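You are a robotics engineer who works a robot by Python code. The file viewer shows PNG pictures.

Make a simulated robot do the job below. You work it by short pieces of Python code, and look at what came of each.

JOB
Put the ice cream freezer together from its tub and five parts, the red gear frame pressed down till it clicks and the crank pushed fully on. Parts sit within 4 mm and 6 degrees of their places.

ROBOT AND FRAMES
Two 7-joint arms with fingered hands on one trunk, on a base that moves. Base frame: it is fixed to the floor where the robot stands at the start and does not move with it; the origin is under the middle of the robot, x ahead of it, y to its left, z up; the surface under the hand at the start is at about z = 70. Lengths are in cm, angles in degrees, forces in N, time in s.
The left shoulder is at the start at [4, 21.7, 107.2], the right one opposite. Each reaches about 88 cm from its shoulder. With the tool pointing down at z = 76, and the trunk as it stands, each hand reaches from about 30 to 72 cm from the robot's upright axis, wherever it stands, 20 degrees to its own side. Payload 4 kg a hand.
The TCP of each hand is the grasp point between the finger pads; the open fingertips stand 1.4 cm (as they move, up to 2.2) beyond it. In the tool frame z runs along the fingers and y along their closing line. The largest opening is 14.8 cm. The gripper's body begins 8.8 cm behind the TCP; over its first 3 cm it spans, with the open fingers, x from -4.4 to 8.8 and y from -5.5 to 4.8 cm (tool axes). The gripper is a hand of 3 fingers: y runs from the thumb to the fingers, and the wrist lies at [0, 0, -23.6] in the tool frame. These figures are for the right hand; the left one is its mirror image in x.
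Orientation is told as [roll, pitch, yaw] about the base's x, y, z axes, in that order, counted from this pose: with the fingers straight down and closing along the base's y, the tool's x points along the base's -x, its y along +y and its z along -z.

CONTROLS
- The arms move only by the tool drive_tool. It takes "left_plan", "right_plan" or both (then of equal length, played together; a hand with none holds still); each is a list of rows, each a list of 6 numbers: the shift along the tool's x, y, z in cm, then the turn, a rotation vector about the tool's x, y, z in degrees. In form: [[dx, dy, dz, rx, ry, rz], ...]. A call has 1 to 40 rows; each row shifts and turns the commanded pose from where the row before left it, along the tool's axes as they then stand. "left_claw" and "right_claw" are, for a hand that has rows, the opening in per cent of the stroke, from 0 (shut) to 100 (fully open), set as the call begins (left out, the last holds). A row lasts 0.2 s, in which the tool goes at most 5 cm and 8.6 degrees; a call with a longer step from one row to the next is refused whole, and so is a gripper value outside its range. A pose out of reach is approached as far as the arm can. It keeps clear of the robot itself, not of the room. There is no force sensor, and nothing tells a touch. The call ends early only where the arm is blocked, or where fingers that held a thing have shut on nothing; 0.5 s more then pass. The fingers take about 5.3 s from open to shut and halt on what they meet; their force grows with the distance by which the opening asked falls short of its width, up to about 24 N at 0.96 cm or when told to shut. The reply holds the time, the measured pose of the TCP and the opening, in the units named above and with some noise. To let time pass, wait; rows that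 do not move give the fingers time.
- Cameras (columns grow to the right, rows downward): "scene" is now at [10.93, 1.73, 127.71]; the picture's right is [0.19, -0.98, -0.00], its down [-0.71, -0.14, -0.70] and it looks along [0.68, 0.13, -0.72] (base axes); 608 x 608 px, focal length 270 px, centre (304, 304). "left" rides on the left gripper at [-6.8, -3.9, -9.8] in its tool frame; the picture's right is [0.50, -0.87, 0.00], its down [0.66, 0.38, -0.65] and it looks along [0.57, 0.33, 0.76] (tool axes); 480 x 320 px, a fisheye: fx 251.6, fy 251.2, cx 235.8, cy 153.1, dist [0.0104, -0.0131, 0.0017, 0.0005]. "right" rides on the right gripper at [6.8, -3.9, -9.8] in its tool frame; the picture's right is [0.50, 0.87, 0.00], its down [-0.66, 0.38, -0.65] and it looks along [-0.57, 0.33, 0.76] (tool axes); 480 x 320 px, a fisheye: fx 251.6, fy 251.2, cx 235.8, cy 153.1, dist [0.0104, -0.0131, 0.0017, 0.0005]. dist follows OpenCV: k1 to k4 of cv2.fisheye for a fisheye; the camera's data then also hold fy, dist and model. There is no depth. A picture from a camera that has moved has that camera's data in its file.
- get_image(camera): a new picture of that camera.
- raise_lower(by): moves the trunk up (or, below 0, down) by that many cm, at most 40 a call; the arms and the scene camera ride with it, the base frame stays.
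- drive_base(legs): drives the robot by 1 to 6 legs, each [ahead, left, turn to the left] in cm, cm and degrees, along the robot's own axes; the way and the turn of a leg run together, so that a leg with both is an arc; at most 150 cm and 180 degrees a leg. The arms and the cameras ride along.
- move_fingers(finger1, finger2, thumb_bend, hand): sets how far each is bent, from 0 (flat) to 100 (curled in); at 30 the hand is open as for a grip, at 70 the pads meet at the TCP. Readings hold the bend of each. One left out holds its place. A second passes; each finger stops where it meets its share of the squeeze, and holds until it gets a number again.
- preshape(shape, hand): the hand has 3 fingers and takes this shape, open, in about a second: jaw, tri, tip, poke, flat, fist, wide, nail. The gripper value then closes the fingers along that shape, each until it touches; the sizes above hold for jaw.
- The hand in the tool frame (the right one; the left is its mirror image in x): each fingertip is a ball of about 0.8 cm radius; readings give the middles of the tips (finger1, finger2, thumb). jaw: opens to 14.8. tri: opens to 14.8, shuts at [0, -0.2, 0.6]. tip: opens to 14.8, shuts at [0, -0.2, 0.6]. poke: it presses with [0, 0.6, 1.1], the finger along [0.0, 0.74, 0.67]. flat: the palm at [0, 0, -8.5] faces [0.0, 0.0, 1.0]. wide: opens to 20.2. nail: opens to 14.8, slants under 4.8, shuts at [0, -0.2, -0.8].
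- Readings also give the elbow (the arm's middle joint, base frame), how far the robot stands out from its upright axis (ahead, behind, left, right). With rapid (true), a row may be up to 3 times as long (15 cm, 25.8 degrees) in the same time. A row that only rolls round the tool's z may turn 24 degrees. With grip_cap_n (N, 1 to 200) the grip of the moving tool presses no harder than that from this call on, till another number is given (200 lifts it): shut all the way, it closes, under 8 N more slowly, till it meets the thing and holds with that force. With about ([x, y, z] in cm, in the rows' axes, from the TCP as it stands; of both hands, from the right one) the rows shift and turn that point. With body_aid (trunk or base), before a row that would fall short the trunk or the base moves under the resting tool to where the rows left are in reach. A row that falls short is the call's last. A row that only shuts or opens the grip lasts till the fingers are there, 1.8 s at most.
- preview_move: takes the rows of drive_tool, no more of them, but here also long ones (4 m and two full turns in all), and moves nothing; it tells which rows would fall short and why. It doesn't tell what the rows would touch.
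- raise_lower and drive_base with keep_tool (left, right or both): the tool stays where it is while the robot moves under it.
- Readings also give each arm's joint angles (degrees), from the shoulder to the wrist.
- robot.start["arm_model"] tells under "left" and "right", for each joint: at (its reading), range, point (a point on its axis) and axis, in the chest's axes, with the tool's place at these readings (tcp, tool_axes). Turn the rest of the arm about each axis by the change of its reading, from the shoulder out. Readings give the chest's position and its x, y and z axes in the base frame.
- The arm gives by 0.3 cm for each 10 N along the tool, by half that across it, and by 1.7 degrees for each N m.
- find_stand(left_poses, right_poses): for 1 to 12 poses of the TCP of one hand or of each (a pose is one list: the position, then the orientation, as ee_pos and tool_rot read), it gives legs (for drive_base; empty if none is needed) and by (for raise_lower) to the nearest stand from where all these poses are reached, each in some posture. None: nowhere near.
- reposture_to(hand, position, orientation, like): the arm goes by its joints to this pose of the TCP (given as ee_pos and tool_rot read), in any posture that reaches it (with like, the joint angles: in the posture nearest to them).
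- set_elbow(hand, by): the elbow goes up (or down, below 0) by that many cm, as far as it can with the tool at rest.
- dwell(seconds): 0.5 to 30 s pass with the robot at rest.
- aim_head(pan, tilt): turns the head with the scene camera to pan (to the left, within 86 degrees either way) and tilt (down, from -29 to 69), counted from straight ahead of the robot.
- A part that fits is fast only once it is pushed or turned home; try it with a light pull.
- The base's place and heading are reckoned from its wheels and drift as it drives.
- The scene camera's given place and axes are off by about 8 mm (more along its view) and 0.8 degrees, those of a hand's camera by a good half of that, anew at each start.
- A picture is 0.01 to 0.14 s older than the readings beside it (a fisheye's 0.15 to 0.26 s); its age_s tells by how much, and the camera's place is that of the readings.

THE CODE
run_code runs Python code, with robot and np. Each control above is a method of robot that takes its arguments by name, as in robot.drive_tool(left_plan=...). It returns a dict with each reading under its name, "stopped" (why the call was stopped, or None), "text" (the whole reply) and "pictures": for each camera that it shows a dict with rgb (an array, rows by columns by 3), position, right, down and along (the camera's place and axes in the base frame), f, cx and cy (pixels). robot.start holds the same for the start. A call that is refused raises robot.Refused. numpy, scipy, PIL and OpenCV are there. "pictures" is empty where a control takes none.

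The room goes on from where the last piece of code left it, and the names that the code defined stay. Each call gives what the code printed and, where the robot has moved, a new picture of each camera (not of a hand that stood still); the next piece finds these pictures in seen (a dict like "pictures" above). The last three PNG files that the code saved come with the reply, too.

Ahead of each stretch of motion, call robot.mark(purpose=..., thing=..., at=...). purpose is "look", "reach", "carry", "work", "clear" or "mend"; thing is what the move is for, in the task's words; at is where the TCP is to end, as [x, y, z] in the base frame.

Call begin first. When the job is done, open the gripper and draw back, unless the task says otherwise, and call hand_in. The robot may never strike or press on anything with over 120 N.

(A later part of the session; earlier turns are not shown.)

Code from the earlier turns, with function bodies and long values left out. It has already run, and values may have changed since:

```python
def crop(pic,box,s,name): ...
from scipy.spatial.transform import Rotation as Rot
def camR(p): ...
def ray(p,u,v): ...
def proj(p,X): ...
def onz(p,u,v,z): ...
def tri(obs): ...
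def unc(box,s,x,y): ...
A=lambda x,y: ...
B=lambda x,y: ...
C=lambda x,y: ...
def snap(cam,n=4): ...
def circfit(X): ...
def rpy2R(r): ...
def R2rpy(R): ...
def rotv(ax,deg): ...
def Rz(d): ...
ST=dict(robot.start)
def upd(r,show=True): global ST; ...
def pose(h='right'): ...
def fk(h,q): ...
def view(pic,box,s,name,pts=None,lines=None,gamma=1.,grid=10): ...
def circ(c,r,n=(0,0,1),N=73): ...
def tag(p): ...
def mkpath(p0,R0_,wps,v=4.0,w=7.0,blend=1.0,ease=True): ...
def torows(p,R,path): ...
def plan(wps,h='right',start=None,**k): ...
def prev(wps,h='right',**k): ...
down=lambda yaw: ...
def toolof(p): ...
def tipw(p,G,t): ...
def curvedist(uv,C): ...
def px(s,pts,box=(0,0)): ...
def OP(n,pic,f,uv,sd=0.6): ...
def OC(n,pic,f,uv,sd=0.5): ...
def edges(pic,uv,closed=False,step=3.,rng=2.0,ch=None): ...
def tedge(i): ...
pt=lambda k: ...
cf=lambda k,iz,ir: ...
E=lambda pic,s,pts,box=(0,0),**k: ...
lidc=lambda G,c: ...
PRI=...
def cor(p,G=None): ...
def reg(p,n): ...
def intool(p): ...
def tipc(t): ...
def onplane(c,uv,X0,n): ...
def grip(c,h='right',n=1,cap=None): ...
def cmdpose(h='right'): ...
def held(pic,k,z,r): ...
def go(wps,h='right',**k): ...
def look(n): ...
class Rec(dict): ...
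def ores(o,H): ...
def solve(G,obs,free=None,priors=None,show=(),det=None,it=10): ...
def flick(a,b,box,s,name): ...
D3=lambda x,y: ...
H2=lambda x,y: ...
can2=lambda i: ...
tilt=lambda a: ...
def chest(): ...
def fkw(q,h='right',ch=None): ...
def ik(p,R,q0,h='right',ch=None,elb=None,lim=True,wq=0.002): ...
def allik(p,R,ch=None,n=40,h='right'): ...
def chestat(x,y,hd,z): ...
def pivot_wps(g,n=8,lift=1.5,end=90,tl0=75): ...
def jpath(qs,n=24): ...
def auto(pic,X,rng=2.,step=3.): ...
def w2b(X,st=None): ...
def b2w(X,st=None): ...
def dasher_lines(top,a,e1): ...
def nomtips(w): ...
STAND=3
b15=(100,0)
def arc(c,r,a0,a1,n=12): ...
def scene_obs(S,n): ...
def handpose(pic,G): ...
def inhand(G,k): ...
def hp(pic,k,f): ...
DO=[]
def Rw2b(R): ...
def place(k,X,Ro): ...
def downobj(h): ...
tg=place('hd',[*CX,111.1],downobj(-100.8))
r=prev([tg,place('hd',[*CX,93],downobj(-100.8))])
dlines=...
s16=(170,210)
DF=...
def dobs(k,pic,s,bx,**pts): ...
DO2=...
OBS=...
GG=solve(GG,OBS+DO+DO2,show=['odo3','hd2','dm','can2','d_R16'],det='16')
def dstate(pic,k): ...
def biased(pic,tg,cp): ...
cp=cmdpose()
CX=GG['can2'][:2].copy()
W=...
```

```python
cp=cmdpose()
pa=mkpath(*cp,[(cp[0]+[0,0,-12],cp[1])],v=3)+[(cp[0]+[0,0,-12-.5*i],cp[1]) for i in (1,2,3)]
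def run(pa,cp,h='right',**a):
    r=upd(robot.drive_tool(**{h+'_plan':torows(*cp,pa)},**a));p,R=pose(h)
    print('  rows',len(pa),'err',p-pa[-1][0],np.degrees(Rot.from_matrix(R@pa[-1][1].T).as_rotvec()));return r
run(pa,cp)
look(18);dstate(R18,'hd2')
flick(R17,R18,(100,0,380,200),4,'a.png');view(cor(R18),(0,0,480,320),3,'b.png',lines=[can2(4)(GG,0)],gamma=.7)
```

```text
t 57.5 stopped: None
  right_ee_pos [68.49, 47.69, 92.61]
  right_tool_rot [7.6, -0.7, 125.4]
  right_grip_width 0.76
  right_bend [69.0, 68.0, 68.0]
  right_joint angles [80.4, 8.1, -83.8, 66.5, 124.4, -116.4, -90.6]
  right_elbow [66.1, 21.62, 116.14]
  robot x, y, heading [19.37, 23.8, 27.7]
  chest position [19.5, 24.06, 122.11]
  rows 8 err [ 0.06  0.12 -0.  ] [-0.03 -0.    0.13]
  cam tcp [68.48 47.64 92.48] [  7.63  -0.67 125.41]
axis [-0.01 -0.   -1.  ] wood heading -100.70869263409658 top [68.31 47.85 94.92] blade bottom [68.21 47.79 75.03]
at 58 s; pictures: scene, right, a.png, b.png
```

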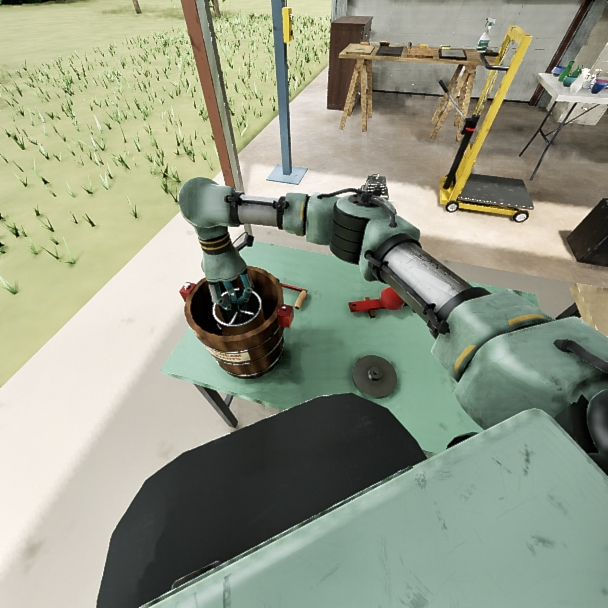

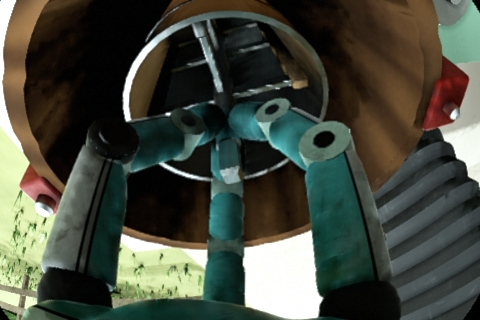

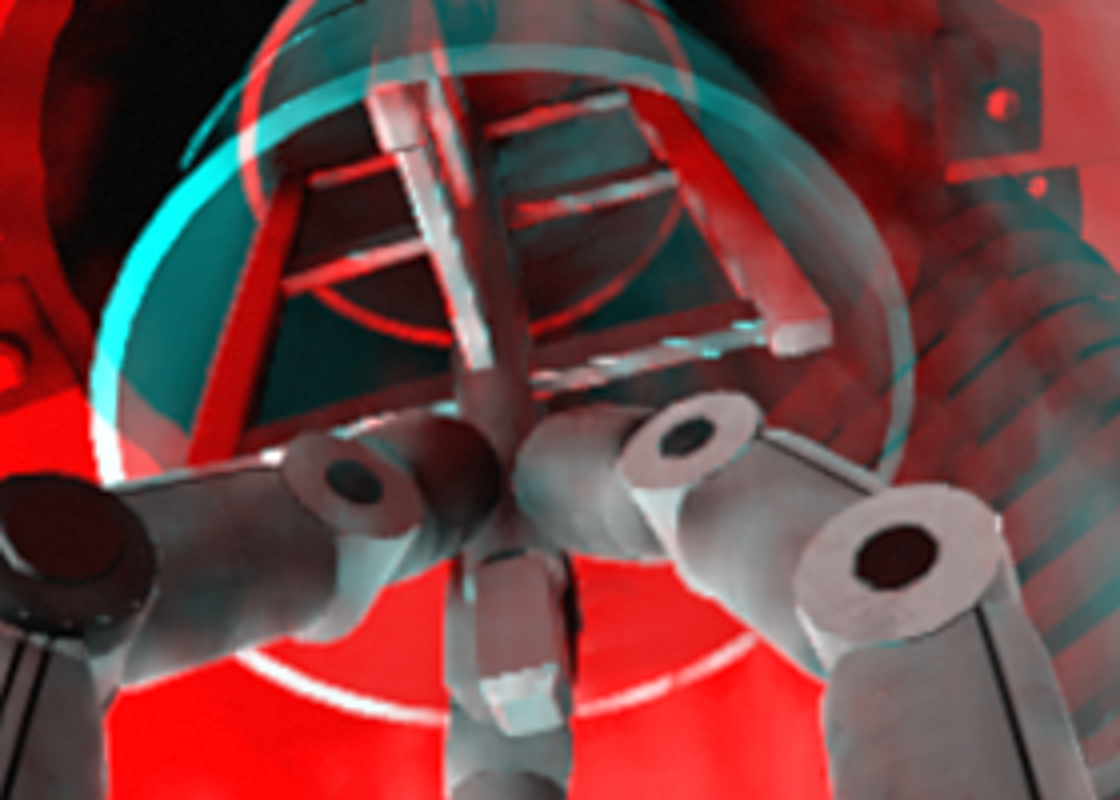

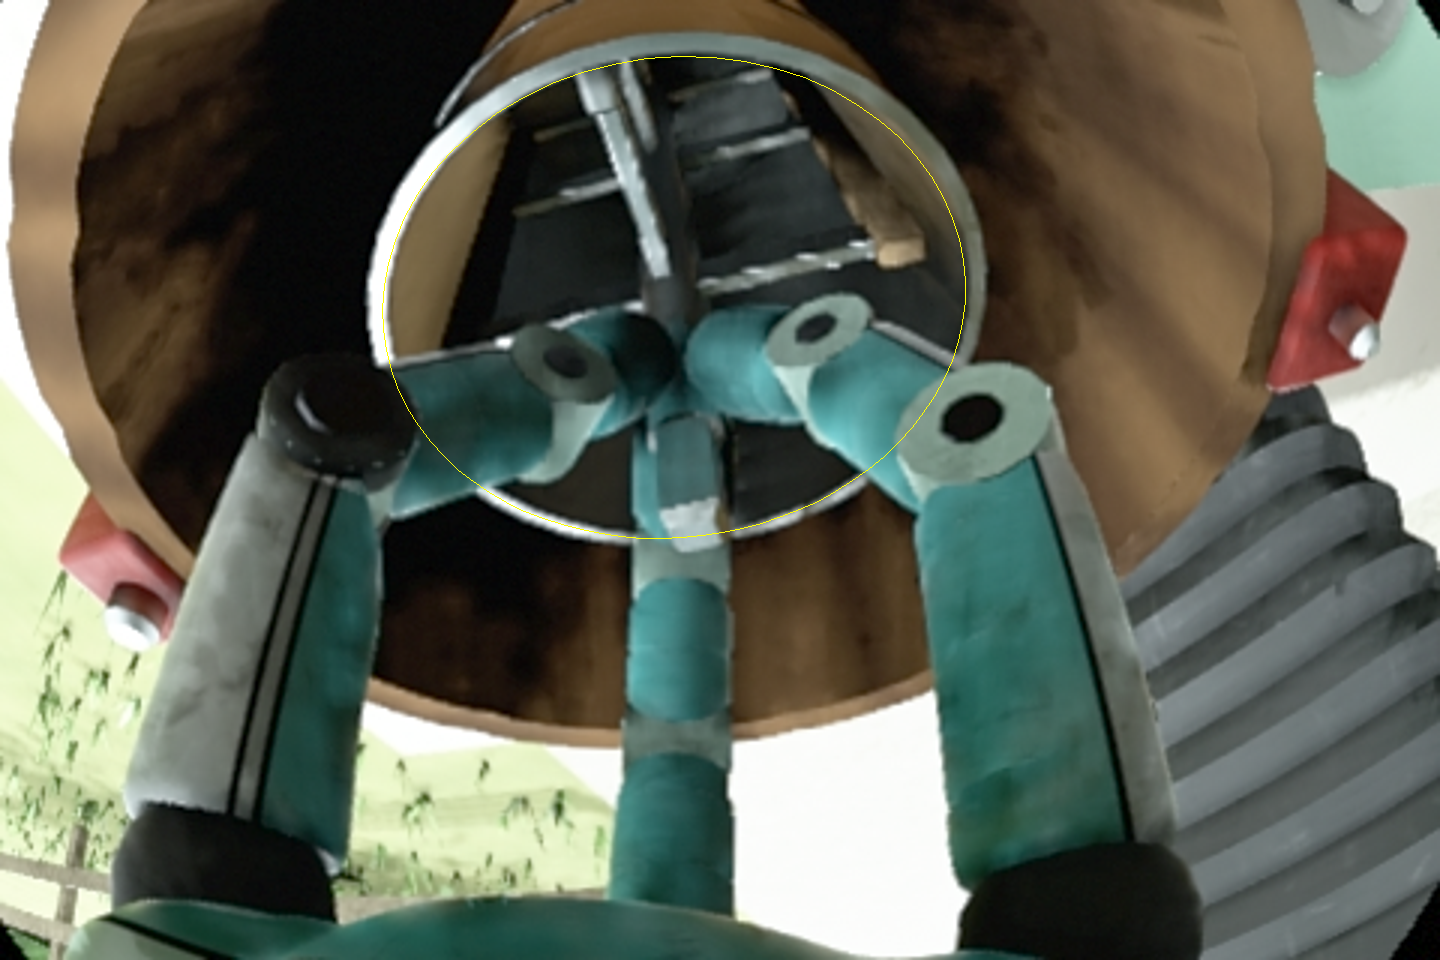

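```python
cp=cmdpose()
run([(cp[0]+[-.02,-.04,-.35*i],cp[1]) for i in (1,2)],cp)
look(19);dstate(R19,'hd2')
flick(R18,R19,(100,0,380,200),4,'a.png')
```

```text
t 58.5 stopped: None
  right_ee_pos [68.65, 47.67, 92.49]
  right_tool_rot [7.3, -0.8, 125.4]
  right_grip_width 0.77
  right_bend [69.0, 68.0, 68.0]
  right_joint angles [80.1, 8.2, -83.6, 66.5, 124.0, -116.2, -90.9]
  right_elbow [65.87, 21.65, 116.34]
  robot x, y, heading [19.37, 23.8, 27.7]
  chest position [19.46, 24.17, 122.26]
  rows 2 err [0.24 0.14 0.58] [ 0.23 -0.19  0.11]
  cam tcp [68.55 47.61 92.48] [  7.5   -0.86 125.36]
axis [-0.01  0.   -1.  ] wood heading -100.77191216056204 top [68.38 47.82 94.93] blade bottom [68.28 47.83 75.03]
at 58 s; pictures: scene, a.png
```

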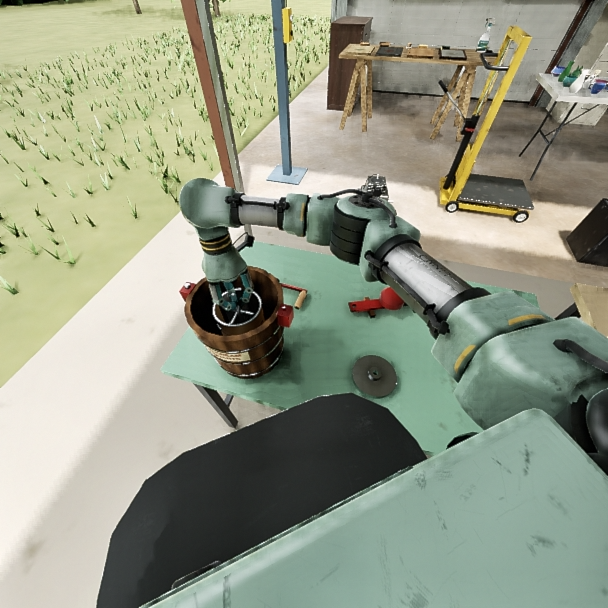

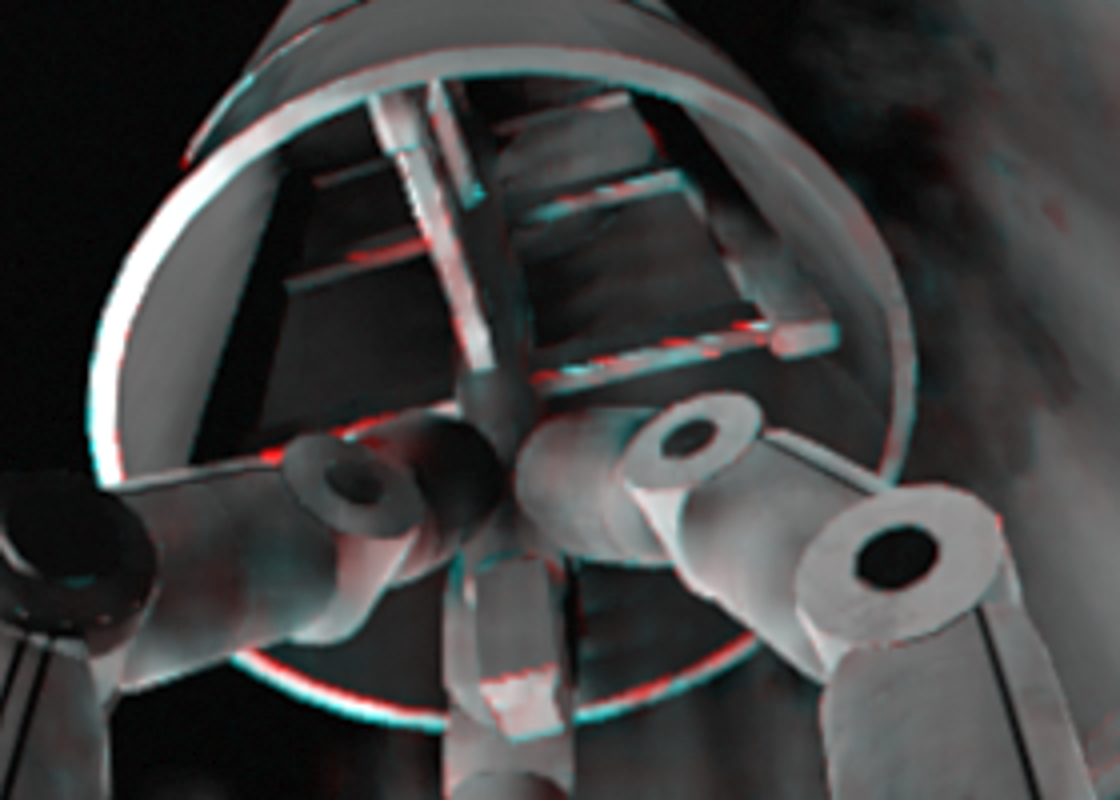

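```python
fl=E(R9,3,[(594,60),(598,110),(635,155),(705,172),(775,152),(812,110)],rng=2.5)
for z in (72.5,73,73.5,74): print(z,np.mean([np.linalg.norm(onz(cor(R9),*q,z)[:2]-CX) for q in fl]))
print('ring top',GG['can2'][2]-GG['can'][2]+GG['can'][5])
robot.mark(purpose='clear',thing='dasher',at=[68.4,47.6,100])
cp=cmdpose()
run([(cp[0]+[0,0,.55],cp[1])]*6+mkpath(cp[0]+[0,0,.55],cp[1],[(cp[0]+[0,0,5],cp[1]),([68,47,100],down(125))],v=3),cp,right_claw=42)
look(20)
view(cor(R20),(0,0,480,320),3,'b.png',lines=dlines(R19,'hd2')+[can2(4)(GG,0)],gamma=.7,pts=[GG['pinR'],GG['pinL']])
```

```text
72.5 5.690391231213516
73 5.591790092174471
73.5 5.494794218974205
74 5.399488790620309
ring top 74.37452251148912
t 61.0 stopped: None
  right_ee_pos [68.0, 47.1, 99.88]
  right_tool_rot [0.1, -0.1, 125.0]
  right_grip_width 6.3
  right_bend [53.0, 53.0, 53.0]
  right_joint angles [88.2, 12.7, -84.1, 80.4, 126.4, -116.7, -80.5]
  right_elbow [67.37, 19.0, 121.38]
  robot x, y, heading [19.37, 23.8, 27.7]
  chest position [19.43, 24.05, 122.16]
  rows 10 err [ 0.    0.1  -0.12] [0.02 0.14 0.  ]
  cam tcp [67.93 47.11 99.93] [  0.1   -0.1  124.99]
at 61 s; pictures: scene, right, b.png
```

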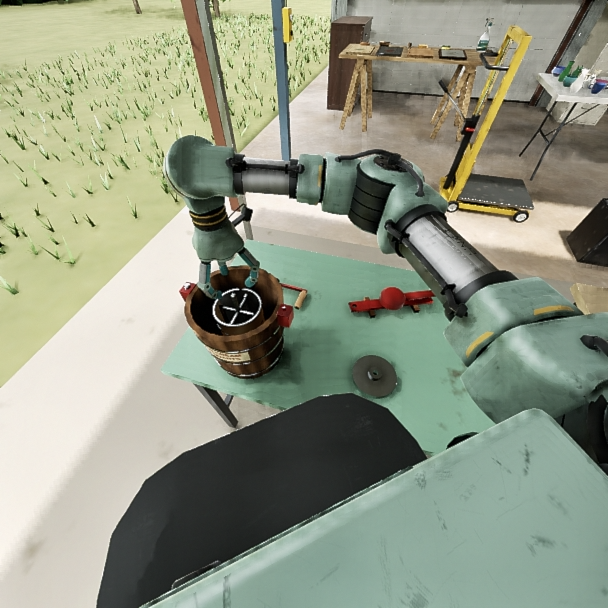

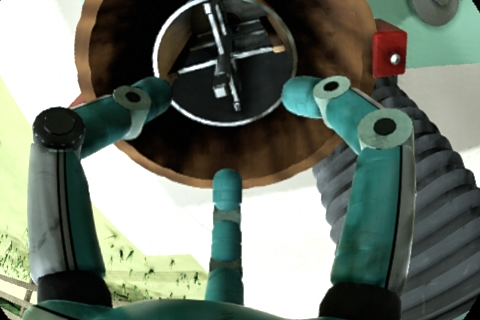

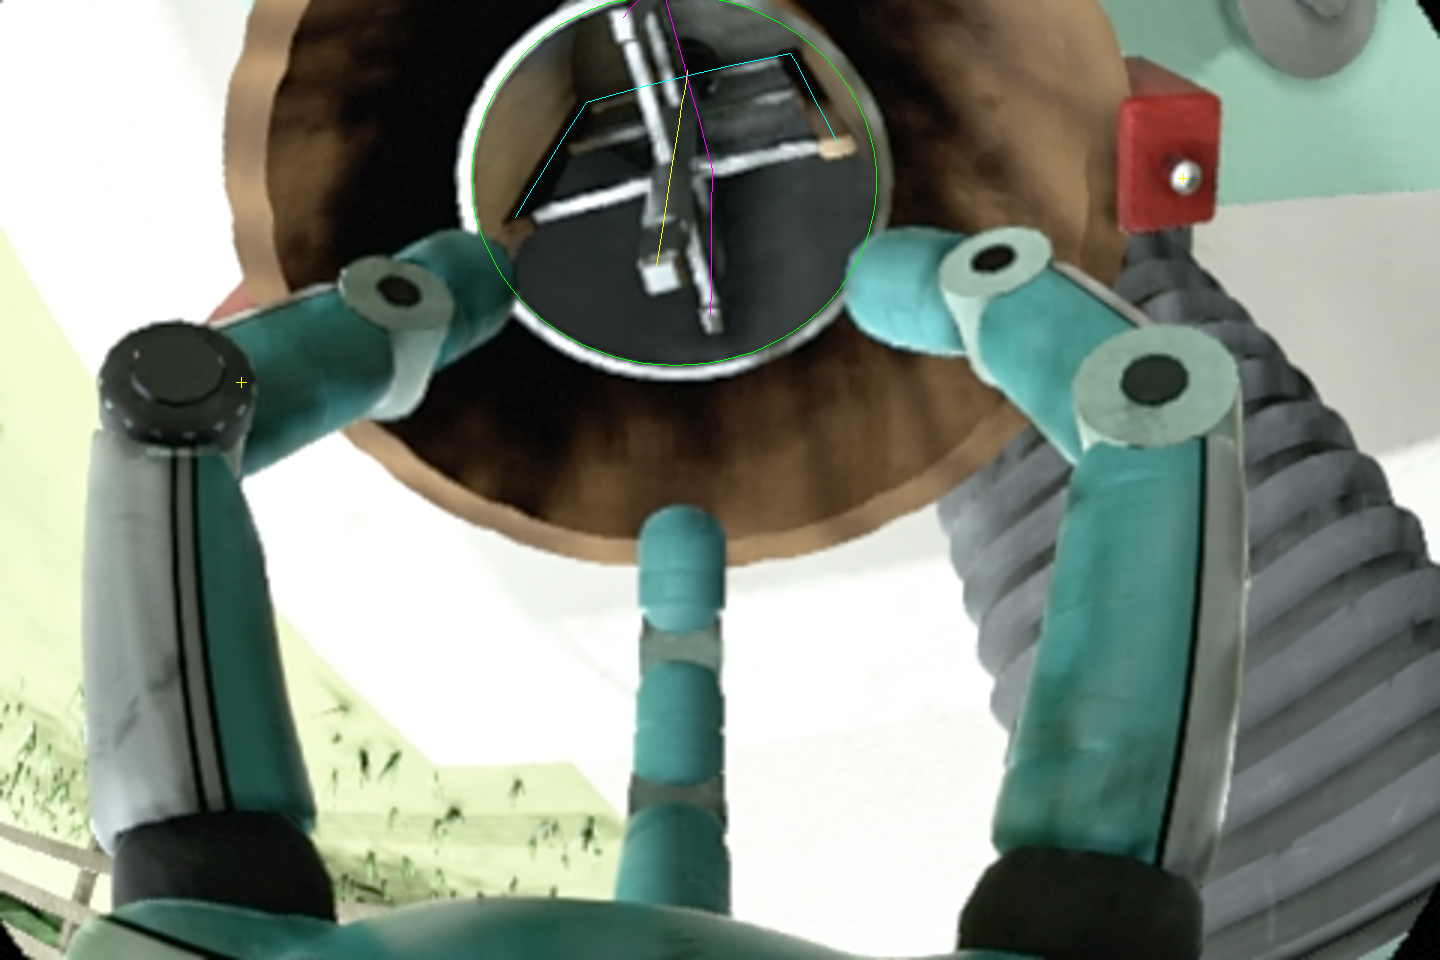

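```python
view(cor(S20),(205,275,275,335),14,'c.png',lines=dlines(R19,'hd2')[:1],gamma=.7)
view(cor(R20),(195,55,255,115),14,'b.png',gamma=.7)
print(onz(cor(R20),*px(3,[(659,277)])[0],94.95))
LX=w2b([*GG['lid'][:2],72.8])
robot.mark(purpose='reach',thing='lid',at=LX.tolist())
W=[([65.5,26,99.5],down(120)),([LX[0],LX[1],84],down(115)),([LX[0],LX[1],77.5],down(115))]
r=prev(W+[(LX,down(115))])
if 'every row' in r['text']:
    go(W,blend=1.5)
    look(21)
    view(cor(R21),(0,0,480,320),3,'a.png',lines=[cf('lid',2,3)(GG,0),circ(lidc(GG,0),1.72),circ(lidc(GG,0),.7)])
```

```text
[68.12 47.89 94.95]
15 rows: every row is in reach
right fingertips at the last pose, as now bent (base frame): [[62.1, 7.1, 72.3], [59.3, 13.3, 72.3], [66.0, 12.7, 72.3]]
t 65.1 stopped: None
  right_ee_pos [62.48, 11.01, 77.64]
  right_tool_rot [-0.1, 0.0, 114.8]
  right_grip_width 6.3
  right_bend [53.0, 53.0, 53.0]
  right_joint angles [51.1, 65.5, -87.2, 124.0, 82.3, -86.4, -88.6]
  right_elbow [60.27, -15.28, 111.05]
  robot x, y, heading [19.37, 23.8, 27.7]
  chest position [19.47, 24.0, 122.21]
  rows 14 err [-0.02 -0.07  0.14] [ 0.04 -0.09 -0.2 ]
  cam tcp [62.55 11.08 77.53] [ -0.07   0.04 114.92]
at 65 s; pictures: scene, right, c.png, b.png, a.png
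```

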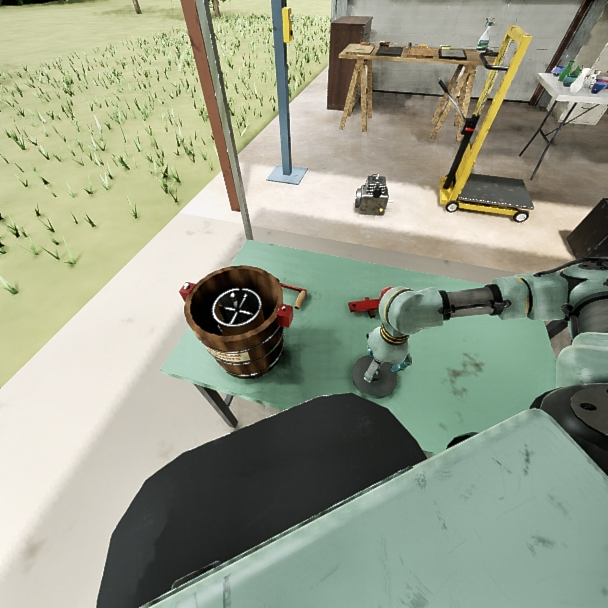

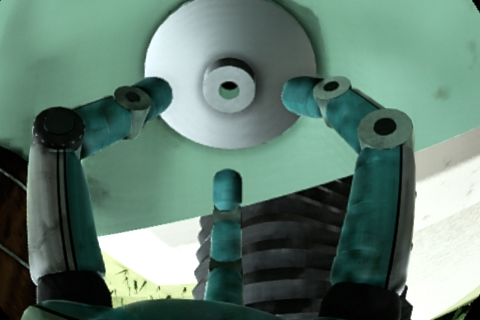

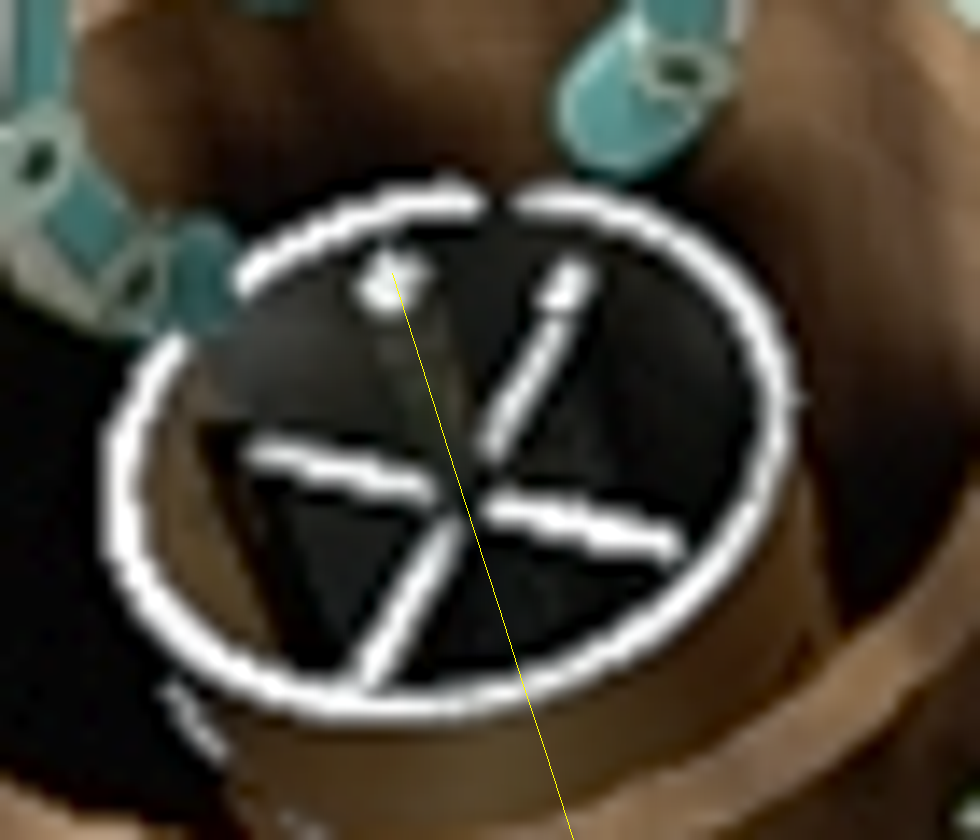

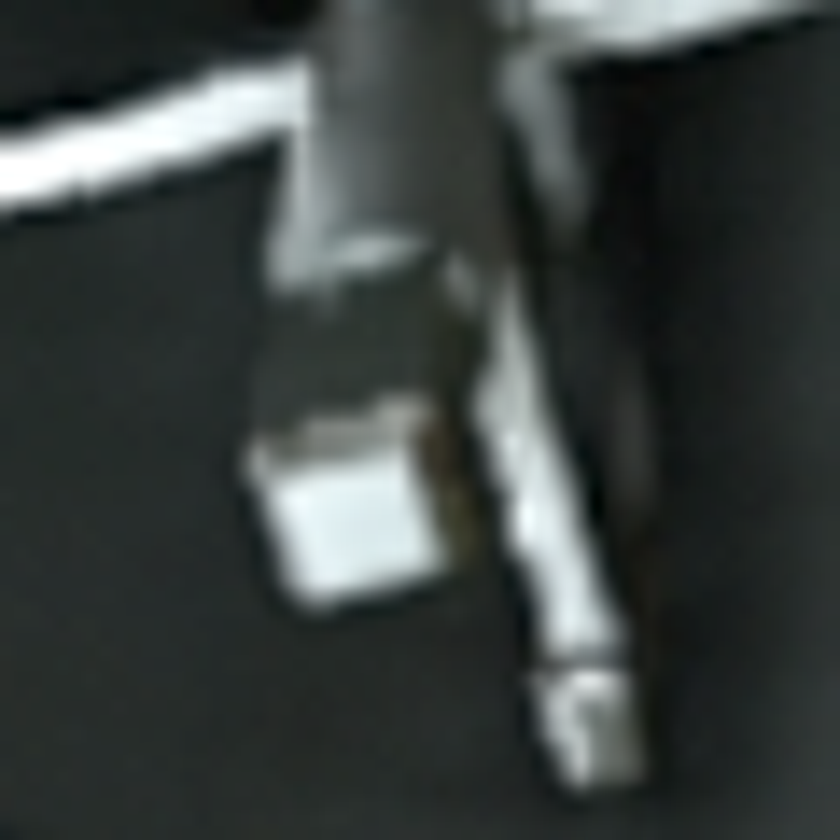

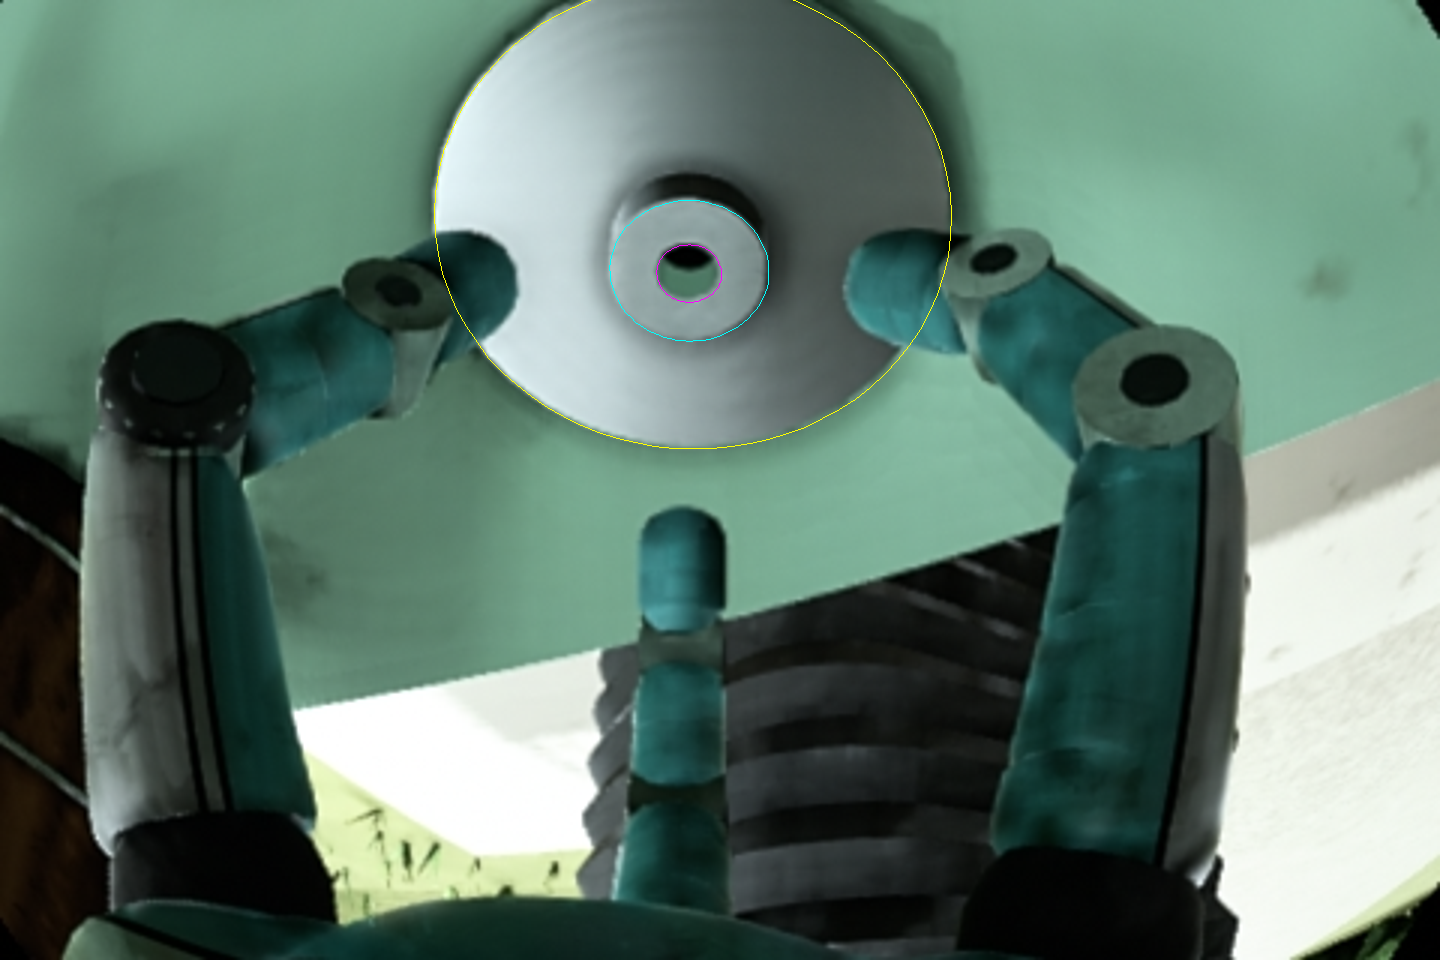

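```python
GG['knob']=np.array([1.72,.7])
OBS+=[OC('lid R21',R21,cf('lid',2,3),np.r_[E(R21,3,[(570,8),(480,78),(440,160),(433,220)]),E(R21,3,[(490,360),(570,420),(690,448),(810,420),(890,358)]),E(R21,3,[(950,220),(935,125),(880,50),(810,5)])]),
 OC('knob R21',R21,lambda G,c:circ(lidc(G,0),G['knob'][0]),E(R21,3,[(630,222),(660,203),(690,199),(730,209),(760,238),(769,275),(755,310)],rng=1.2)),
 OC('hole R21',R21,lambda G,c:circ(lidc(G,0),G['knob'][1]),E(R21,3,[(656,273),(666,252),(689,244),(712,252),(721,273),(712,293),(689,301),(666,293)],closed=True,rng=1.2))]
GG=solve(GG,OBS,show=['odo3','lid','knob','hc'],det='21')
LX=w2b([*GG['lid'][:2],GG['lid'][2]+1.38]);print(LX)
go([(LX,down(115))],v=2)
grip(0)
look(22)
view(cor(R22),(0,0,480,320),3,'a.png',lines=[cf('lid',2,3)(GG,0),circ(lidc(GG,0),1.72),circ(lidc(GG,0),.7)])
```

```text
odo3 [ 0.04  0.17 -0.05] +- [0.1  0.09 0.15]
lid [62.6  11.23 71.22  6.13 72.65] +- [0.06 0.06 0.08 0.02 0.09]
knob [1.71 0.67] +- [0.02 0.01]
hc [ 0.5   0.32  0.33 -0.36 -0.08 -0.5 ] +- [0.02 0.05 0.07 0.07 0.08 0.07]
   lid R21          n=108 mean -0.01 rms 0.47 
   knob R21         n=18 mean -0.00 rms 0.16 
   hole R21         n=18 mean 0.00 rms 0.14 
[62.57 11.08 72.6 ]
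t 66.5 stopped: None
  right_ee_pos [62.54, 11.13, 72.91]
  right_tool_rot [0.0, 0.0, 114.8]
  right_grip_width 6.34
  right_bend [53.0, 53.0, 53.0]
  right_joint angles [46.0, 62.1, -87.9, 117.1, 76.0, -80.5, -92.1]
  right_elbow [59.75, -13.87, 108.57]
  robot x, y, heading [19.36, 23.79, 27.7]
  chest position [19.36, 24.02, 122.13]
  rows 4 err [-0.03  0.05  0.31] [ 0.   0.  -0.2]
t 69.5 stopped: None
  right_ee_pos [62.54, 11.4, 72.58]
  right_tool_rot [-0.2, 0.0, 114.9]
  right_grip_width 3.52
  right_bend [59.0, 67.0, 62.0]
  right_joint angles [45.8, 62.0, -87.9, 117.0, 75.4, -80.1, -92.0]
  right_elbow [59.9, -13.63, 108.53]
  robot x, y, heading [19.37, 23.8, 27.7]
  chest position [19.41, 24.03, 122.12]
  tips [[2.55, 1.46, 0.32], [-1.42, 0.78, 0.27], [0.0, -1.94, 0.36]]
  cam tcp [62.53 11.18 72.68] [ -0.11  -0.08 115.01]
at 70 s; pictures: scene, right, a.png
```

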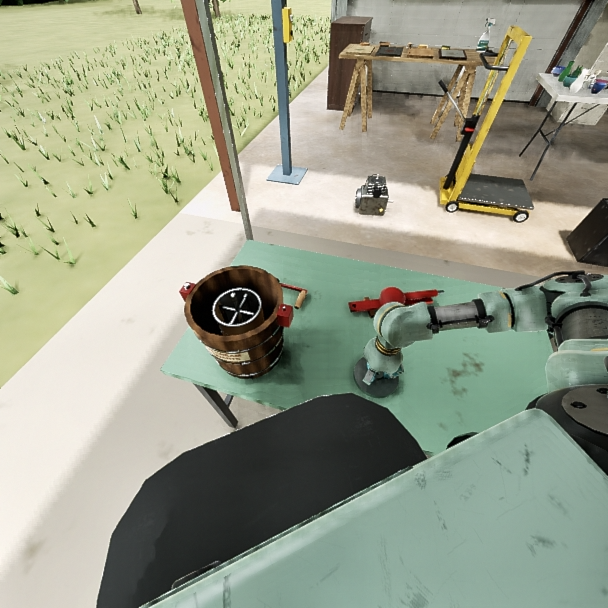

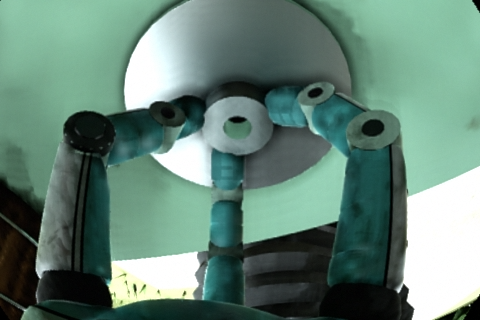

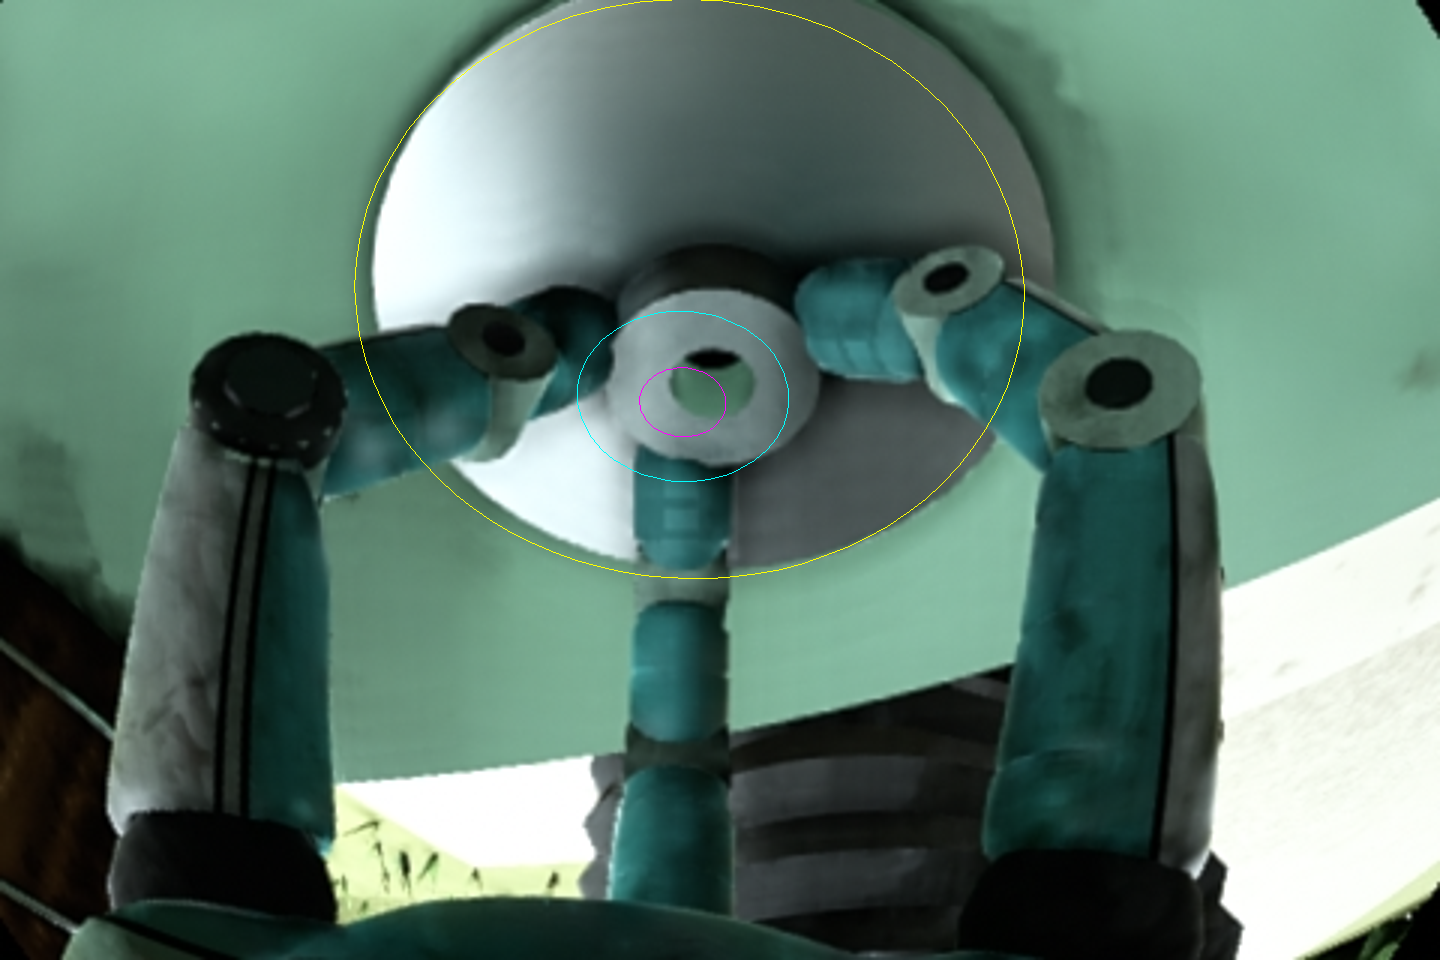

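```python
robot.mark(purpose='carry',thing='lid',at=[68.2,47.6,92.3])
cp=cmdpose()
run([(cp[0]+[0,0,z],cp[1]) for z in (.5,1.5,3)],cp)
look(23);print(ST['right_fingertips'])
flick(R22,R23,(0,0,480,320),3,'a.png')
```

```text
t 70.7 stopped: None
  right_ee_pos [62.64, 11.17, 75.59]
  right_tool_rot [-0.1, 0.0, 114.8]
  right_grip_width 3.47
  right_bend [59.0, 67.0, 62.0]
  right_joint angles [48.8, 64.1, -87.4, 121.2, 79.4, -83.9, -90.1]
  right_elbow [60.07, -14.63, 110.08]
  robot x, y, heading [19.37, 23.79, 27.7]
  chest position [19.48, 23.98, 122.01]
  rows 3 err [0.08 0.09 0.01] [ 0.04 -0.09 -0.18]
  cam tcp [62.69 11.09 75.56] [ -0.03  -0.03 114.93]
[[2.55, 1.49, 0.41], [-1.26, 0.75, 0.44], [0.0, -1.94, 0.36]]
at 71 s; pictures: scene, right, a.png
```

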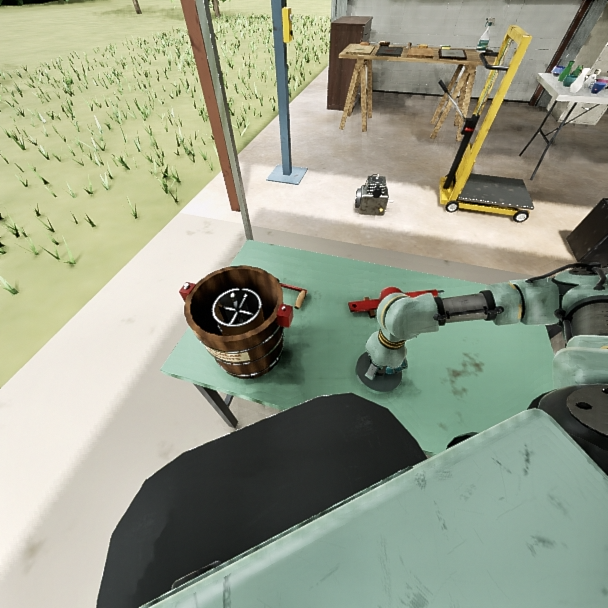

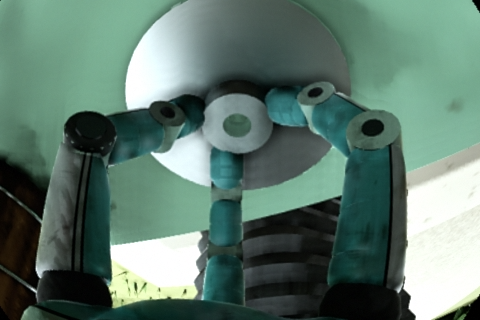

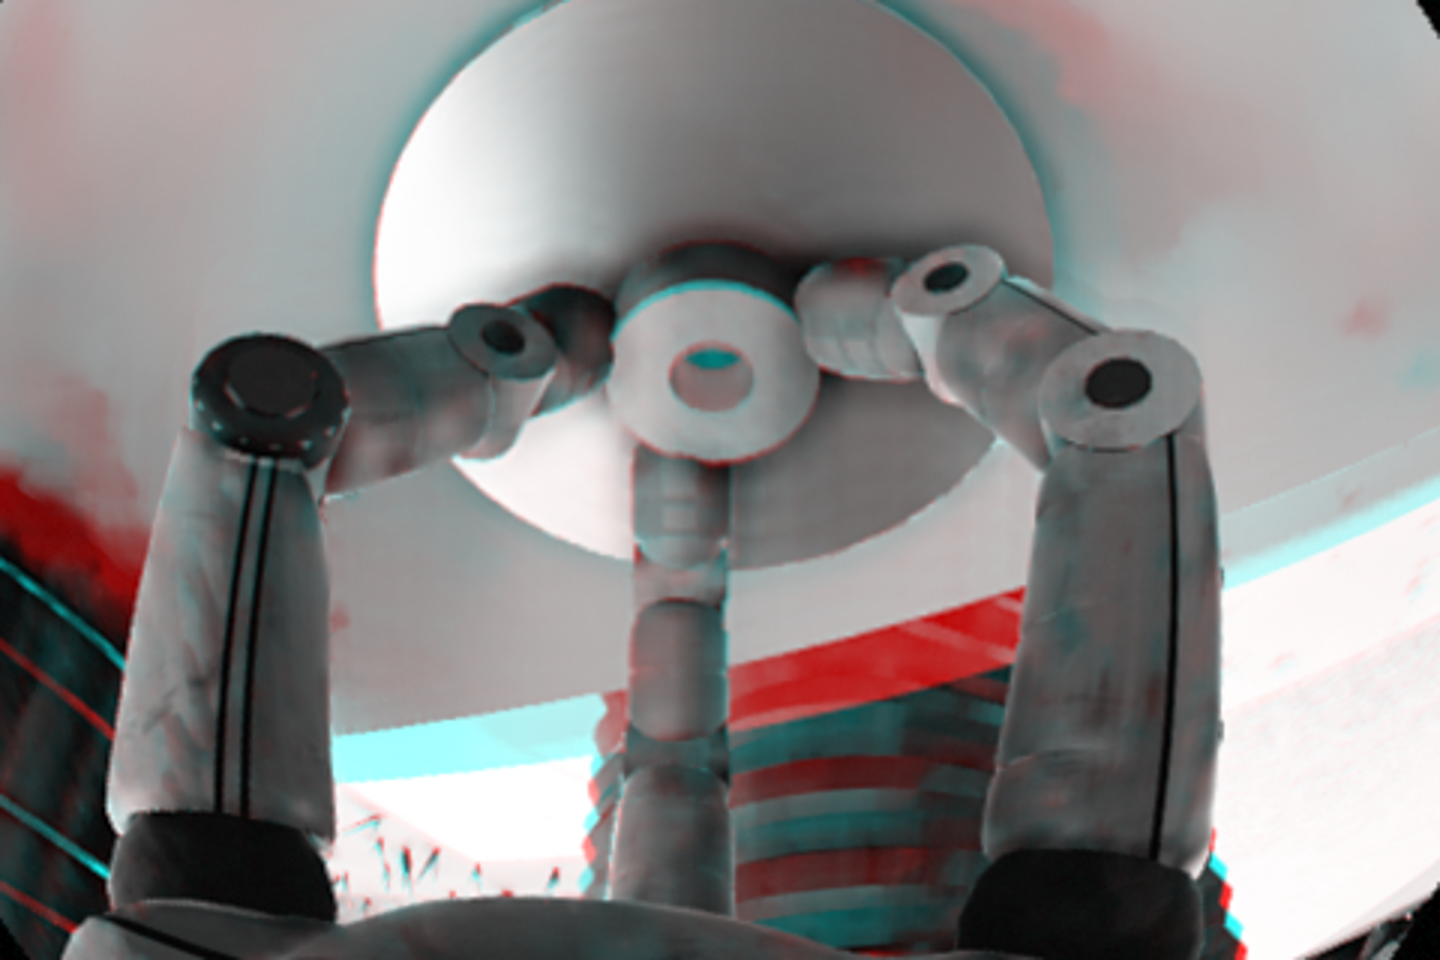

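```python
def lidobs(pic,k,rng=2.):
    f1=hp(pic,k,lambda G:circ([0,0,G['lid'][4]-G['lid'][2]],G['lid'][3]));f2=hp(pic,k,lambda G:circ([0,0,0],G['knob'][0]));f3=hp(pic,k,lambda G:circ([0,0,0],G['knob'][1]))
    return f1,f2,f3
def masked(pic,X,boxes,rng=2.,step=3.):
    e=edges(pic,proj(cor(pic),X)[:-1],closed=True,rng=rng,step=step)
    m=np.zeros(len(e),bool)
    for x0,y0,x1,y1 in boxes:m|=(e[:,0]*3>x0)&(e[:,0]*3<x1)&(e[:,1]*3>y0)&(e[:,1]*3<y1)
    return e[m]
GG['hl']=np.array([.7,.3,0,0,0,0]);PRI['hl']=(np.array([.7,.3,0,0,0,0]),np.array([2,2,2,9,9,.01]))
f1,f2,f3=lidobs(R23,'hl')
LO=[OC('hl rim R23',R23,f1,np.r_[E(R23,3,[(540,8),(450,85),(392,185),(375,280),(378,320)]),E(R23,3,[(475,480),(550,532),(625,560)]),E(R23,3,[(745,569),(850,548),(930,505),(985,455)]),E(R23,3,[(1054,270),(1035,175),(975,80),(890,8)])]),
 OC('hl knob R23',R23,f2,np.r_[E(R23,3,[(620,325),(655,294),(710,281),(765,294),(795,318)],rng=1.5),E(R23,3,[(645,442),(680,457),(715,460)],rng=1.5)]),
 OC('hl hole R23',R23,f3,E(R23,3,[(669,377),(682,352),(711,343),(741,352),(753,377),(741,401),(711,411),(682,401)],closed=True,rng=1.5))]
GG=solve(GG,LO,free=['hl'],show=['hl'],det='23')
STEM=tri([(cor(R20),*px(14,[(355,525)],(195,55))[0]),(cor(S20),*px(14,[(390,282)],(205,275))[0])]);print(STEM)
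tg=place('hl',[68.15,47.85,99.3],down(125));print(tg[0],R2rpy(tg[1]))
W=[([63.5,17,97],down(118)),([66,32,100.5],tg[1]),tg]
r=prev(W)
if 'every row' in r['text']:
    go(W,v=3.5)
    look(24)
    view(cor(R24),(0,0,480,320),3,'a.png',lines=[f(GG,0) for f in lidobs(R24,'hl')]+[cf('tub',2,3)(GG,0)],pts=[GG['pinR']])
    view(cor(S24),(170,220,310,350),8,'b.png',lines=[lidobs(R24,'hl')[0](GG,0),can2(4)(GG,0)],gamma=.7)
```

```text
hl [ 0.78  0.16  0.05 -1.54 -0.85 -0.  ] +- [0.01 0.01 0.02 0.24 0.25 0.01]
   hl rim R23       n=125 mean 0.08 rms 0.55 
   hl knob R23      n=30 mean -0.19 rms 0.40 
   hl hole R23      n=26 mean 0.09 rms 0.16 
(array([68.12, 47.8 , 95.01]), [0.04, 0.04])
[67.76 48.43 99.35] [ -1.54   0.85 125.04]
15 rows: every row is in reach
right fingertips at the last pose, as now bent (base frame): [[67.9, 45.4, 98.8], [66.2, 49.0, 98.8], [69.2, 49.5, 98.9]]
t 74.7 stopped: None
  right_ee_pos [68.06, 48.65, 99.49]
  right_tool_rot [-1.5, 0.7, 124.8]
  right_grip_width 3.51
  right_bend [59.0, 67.0, 62.0]
  right_joint angles [88.0, 10.6, -84.7, 78.8, 123.8, -115.6, -80.7]
  right_elbow [66.98, 20.35, 121.16]
  robot x, y, heading [19.37, 23.8, 27.7]
  chest position [19.6, 24.12, 122.19]
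  rows 17 err [0.3  0.22 0.14] [ 0.1   0.12 -0.24]
  cam tcp [67.94 48.54 99.4 ] [ -1.48   0.63 124.84]
at 75 s; pictures: scene, right, a.png, b.png
```

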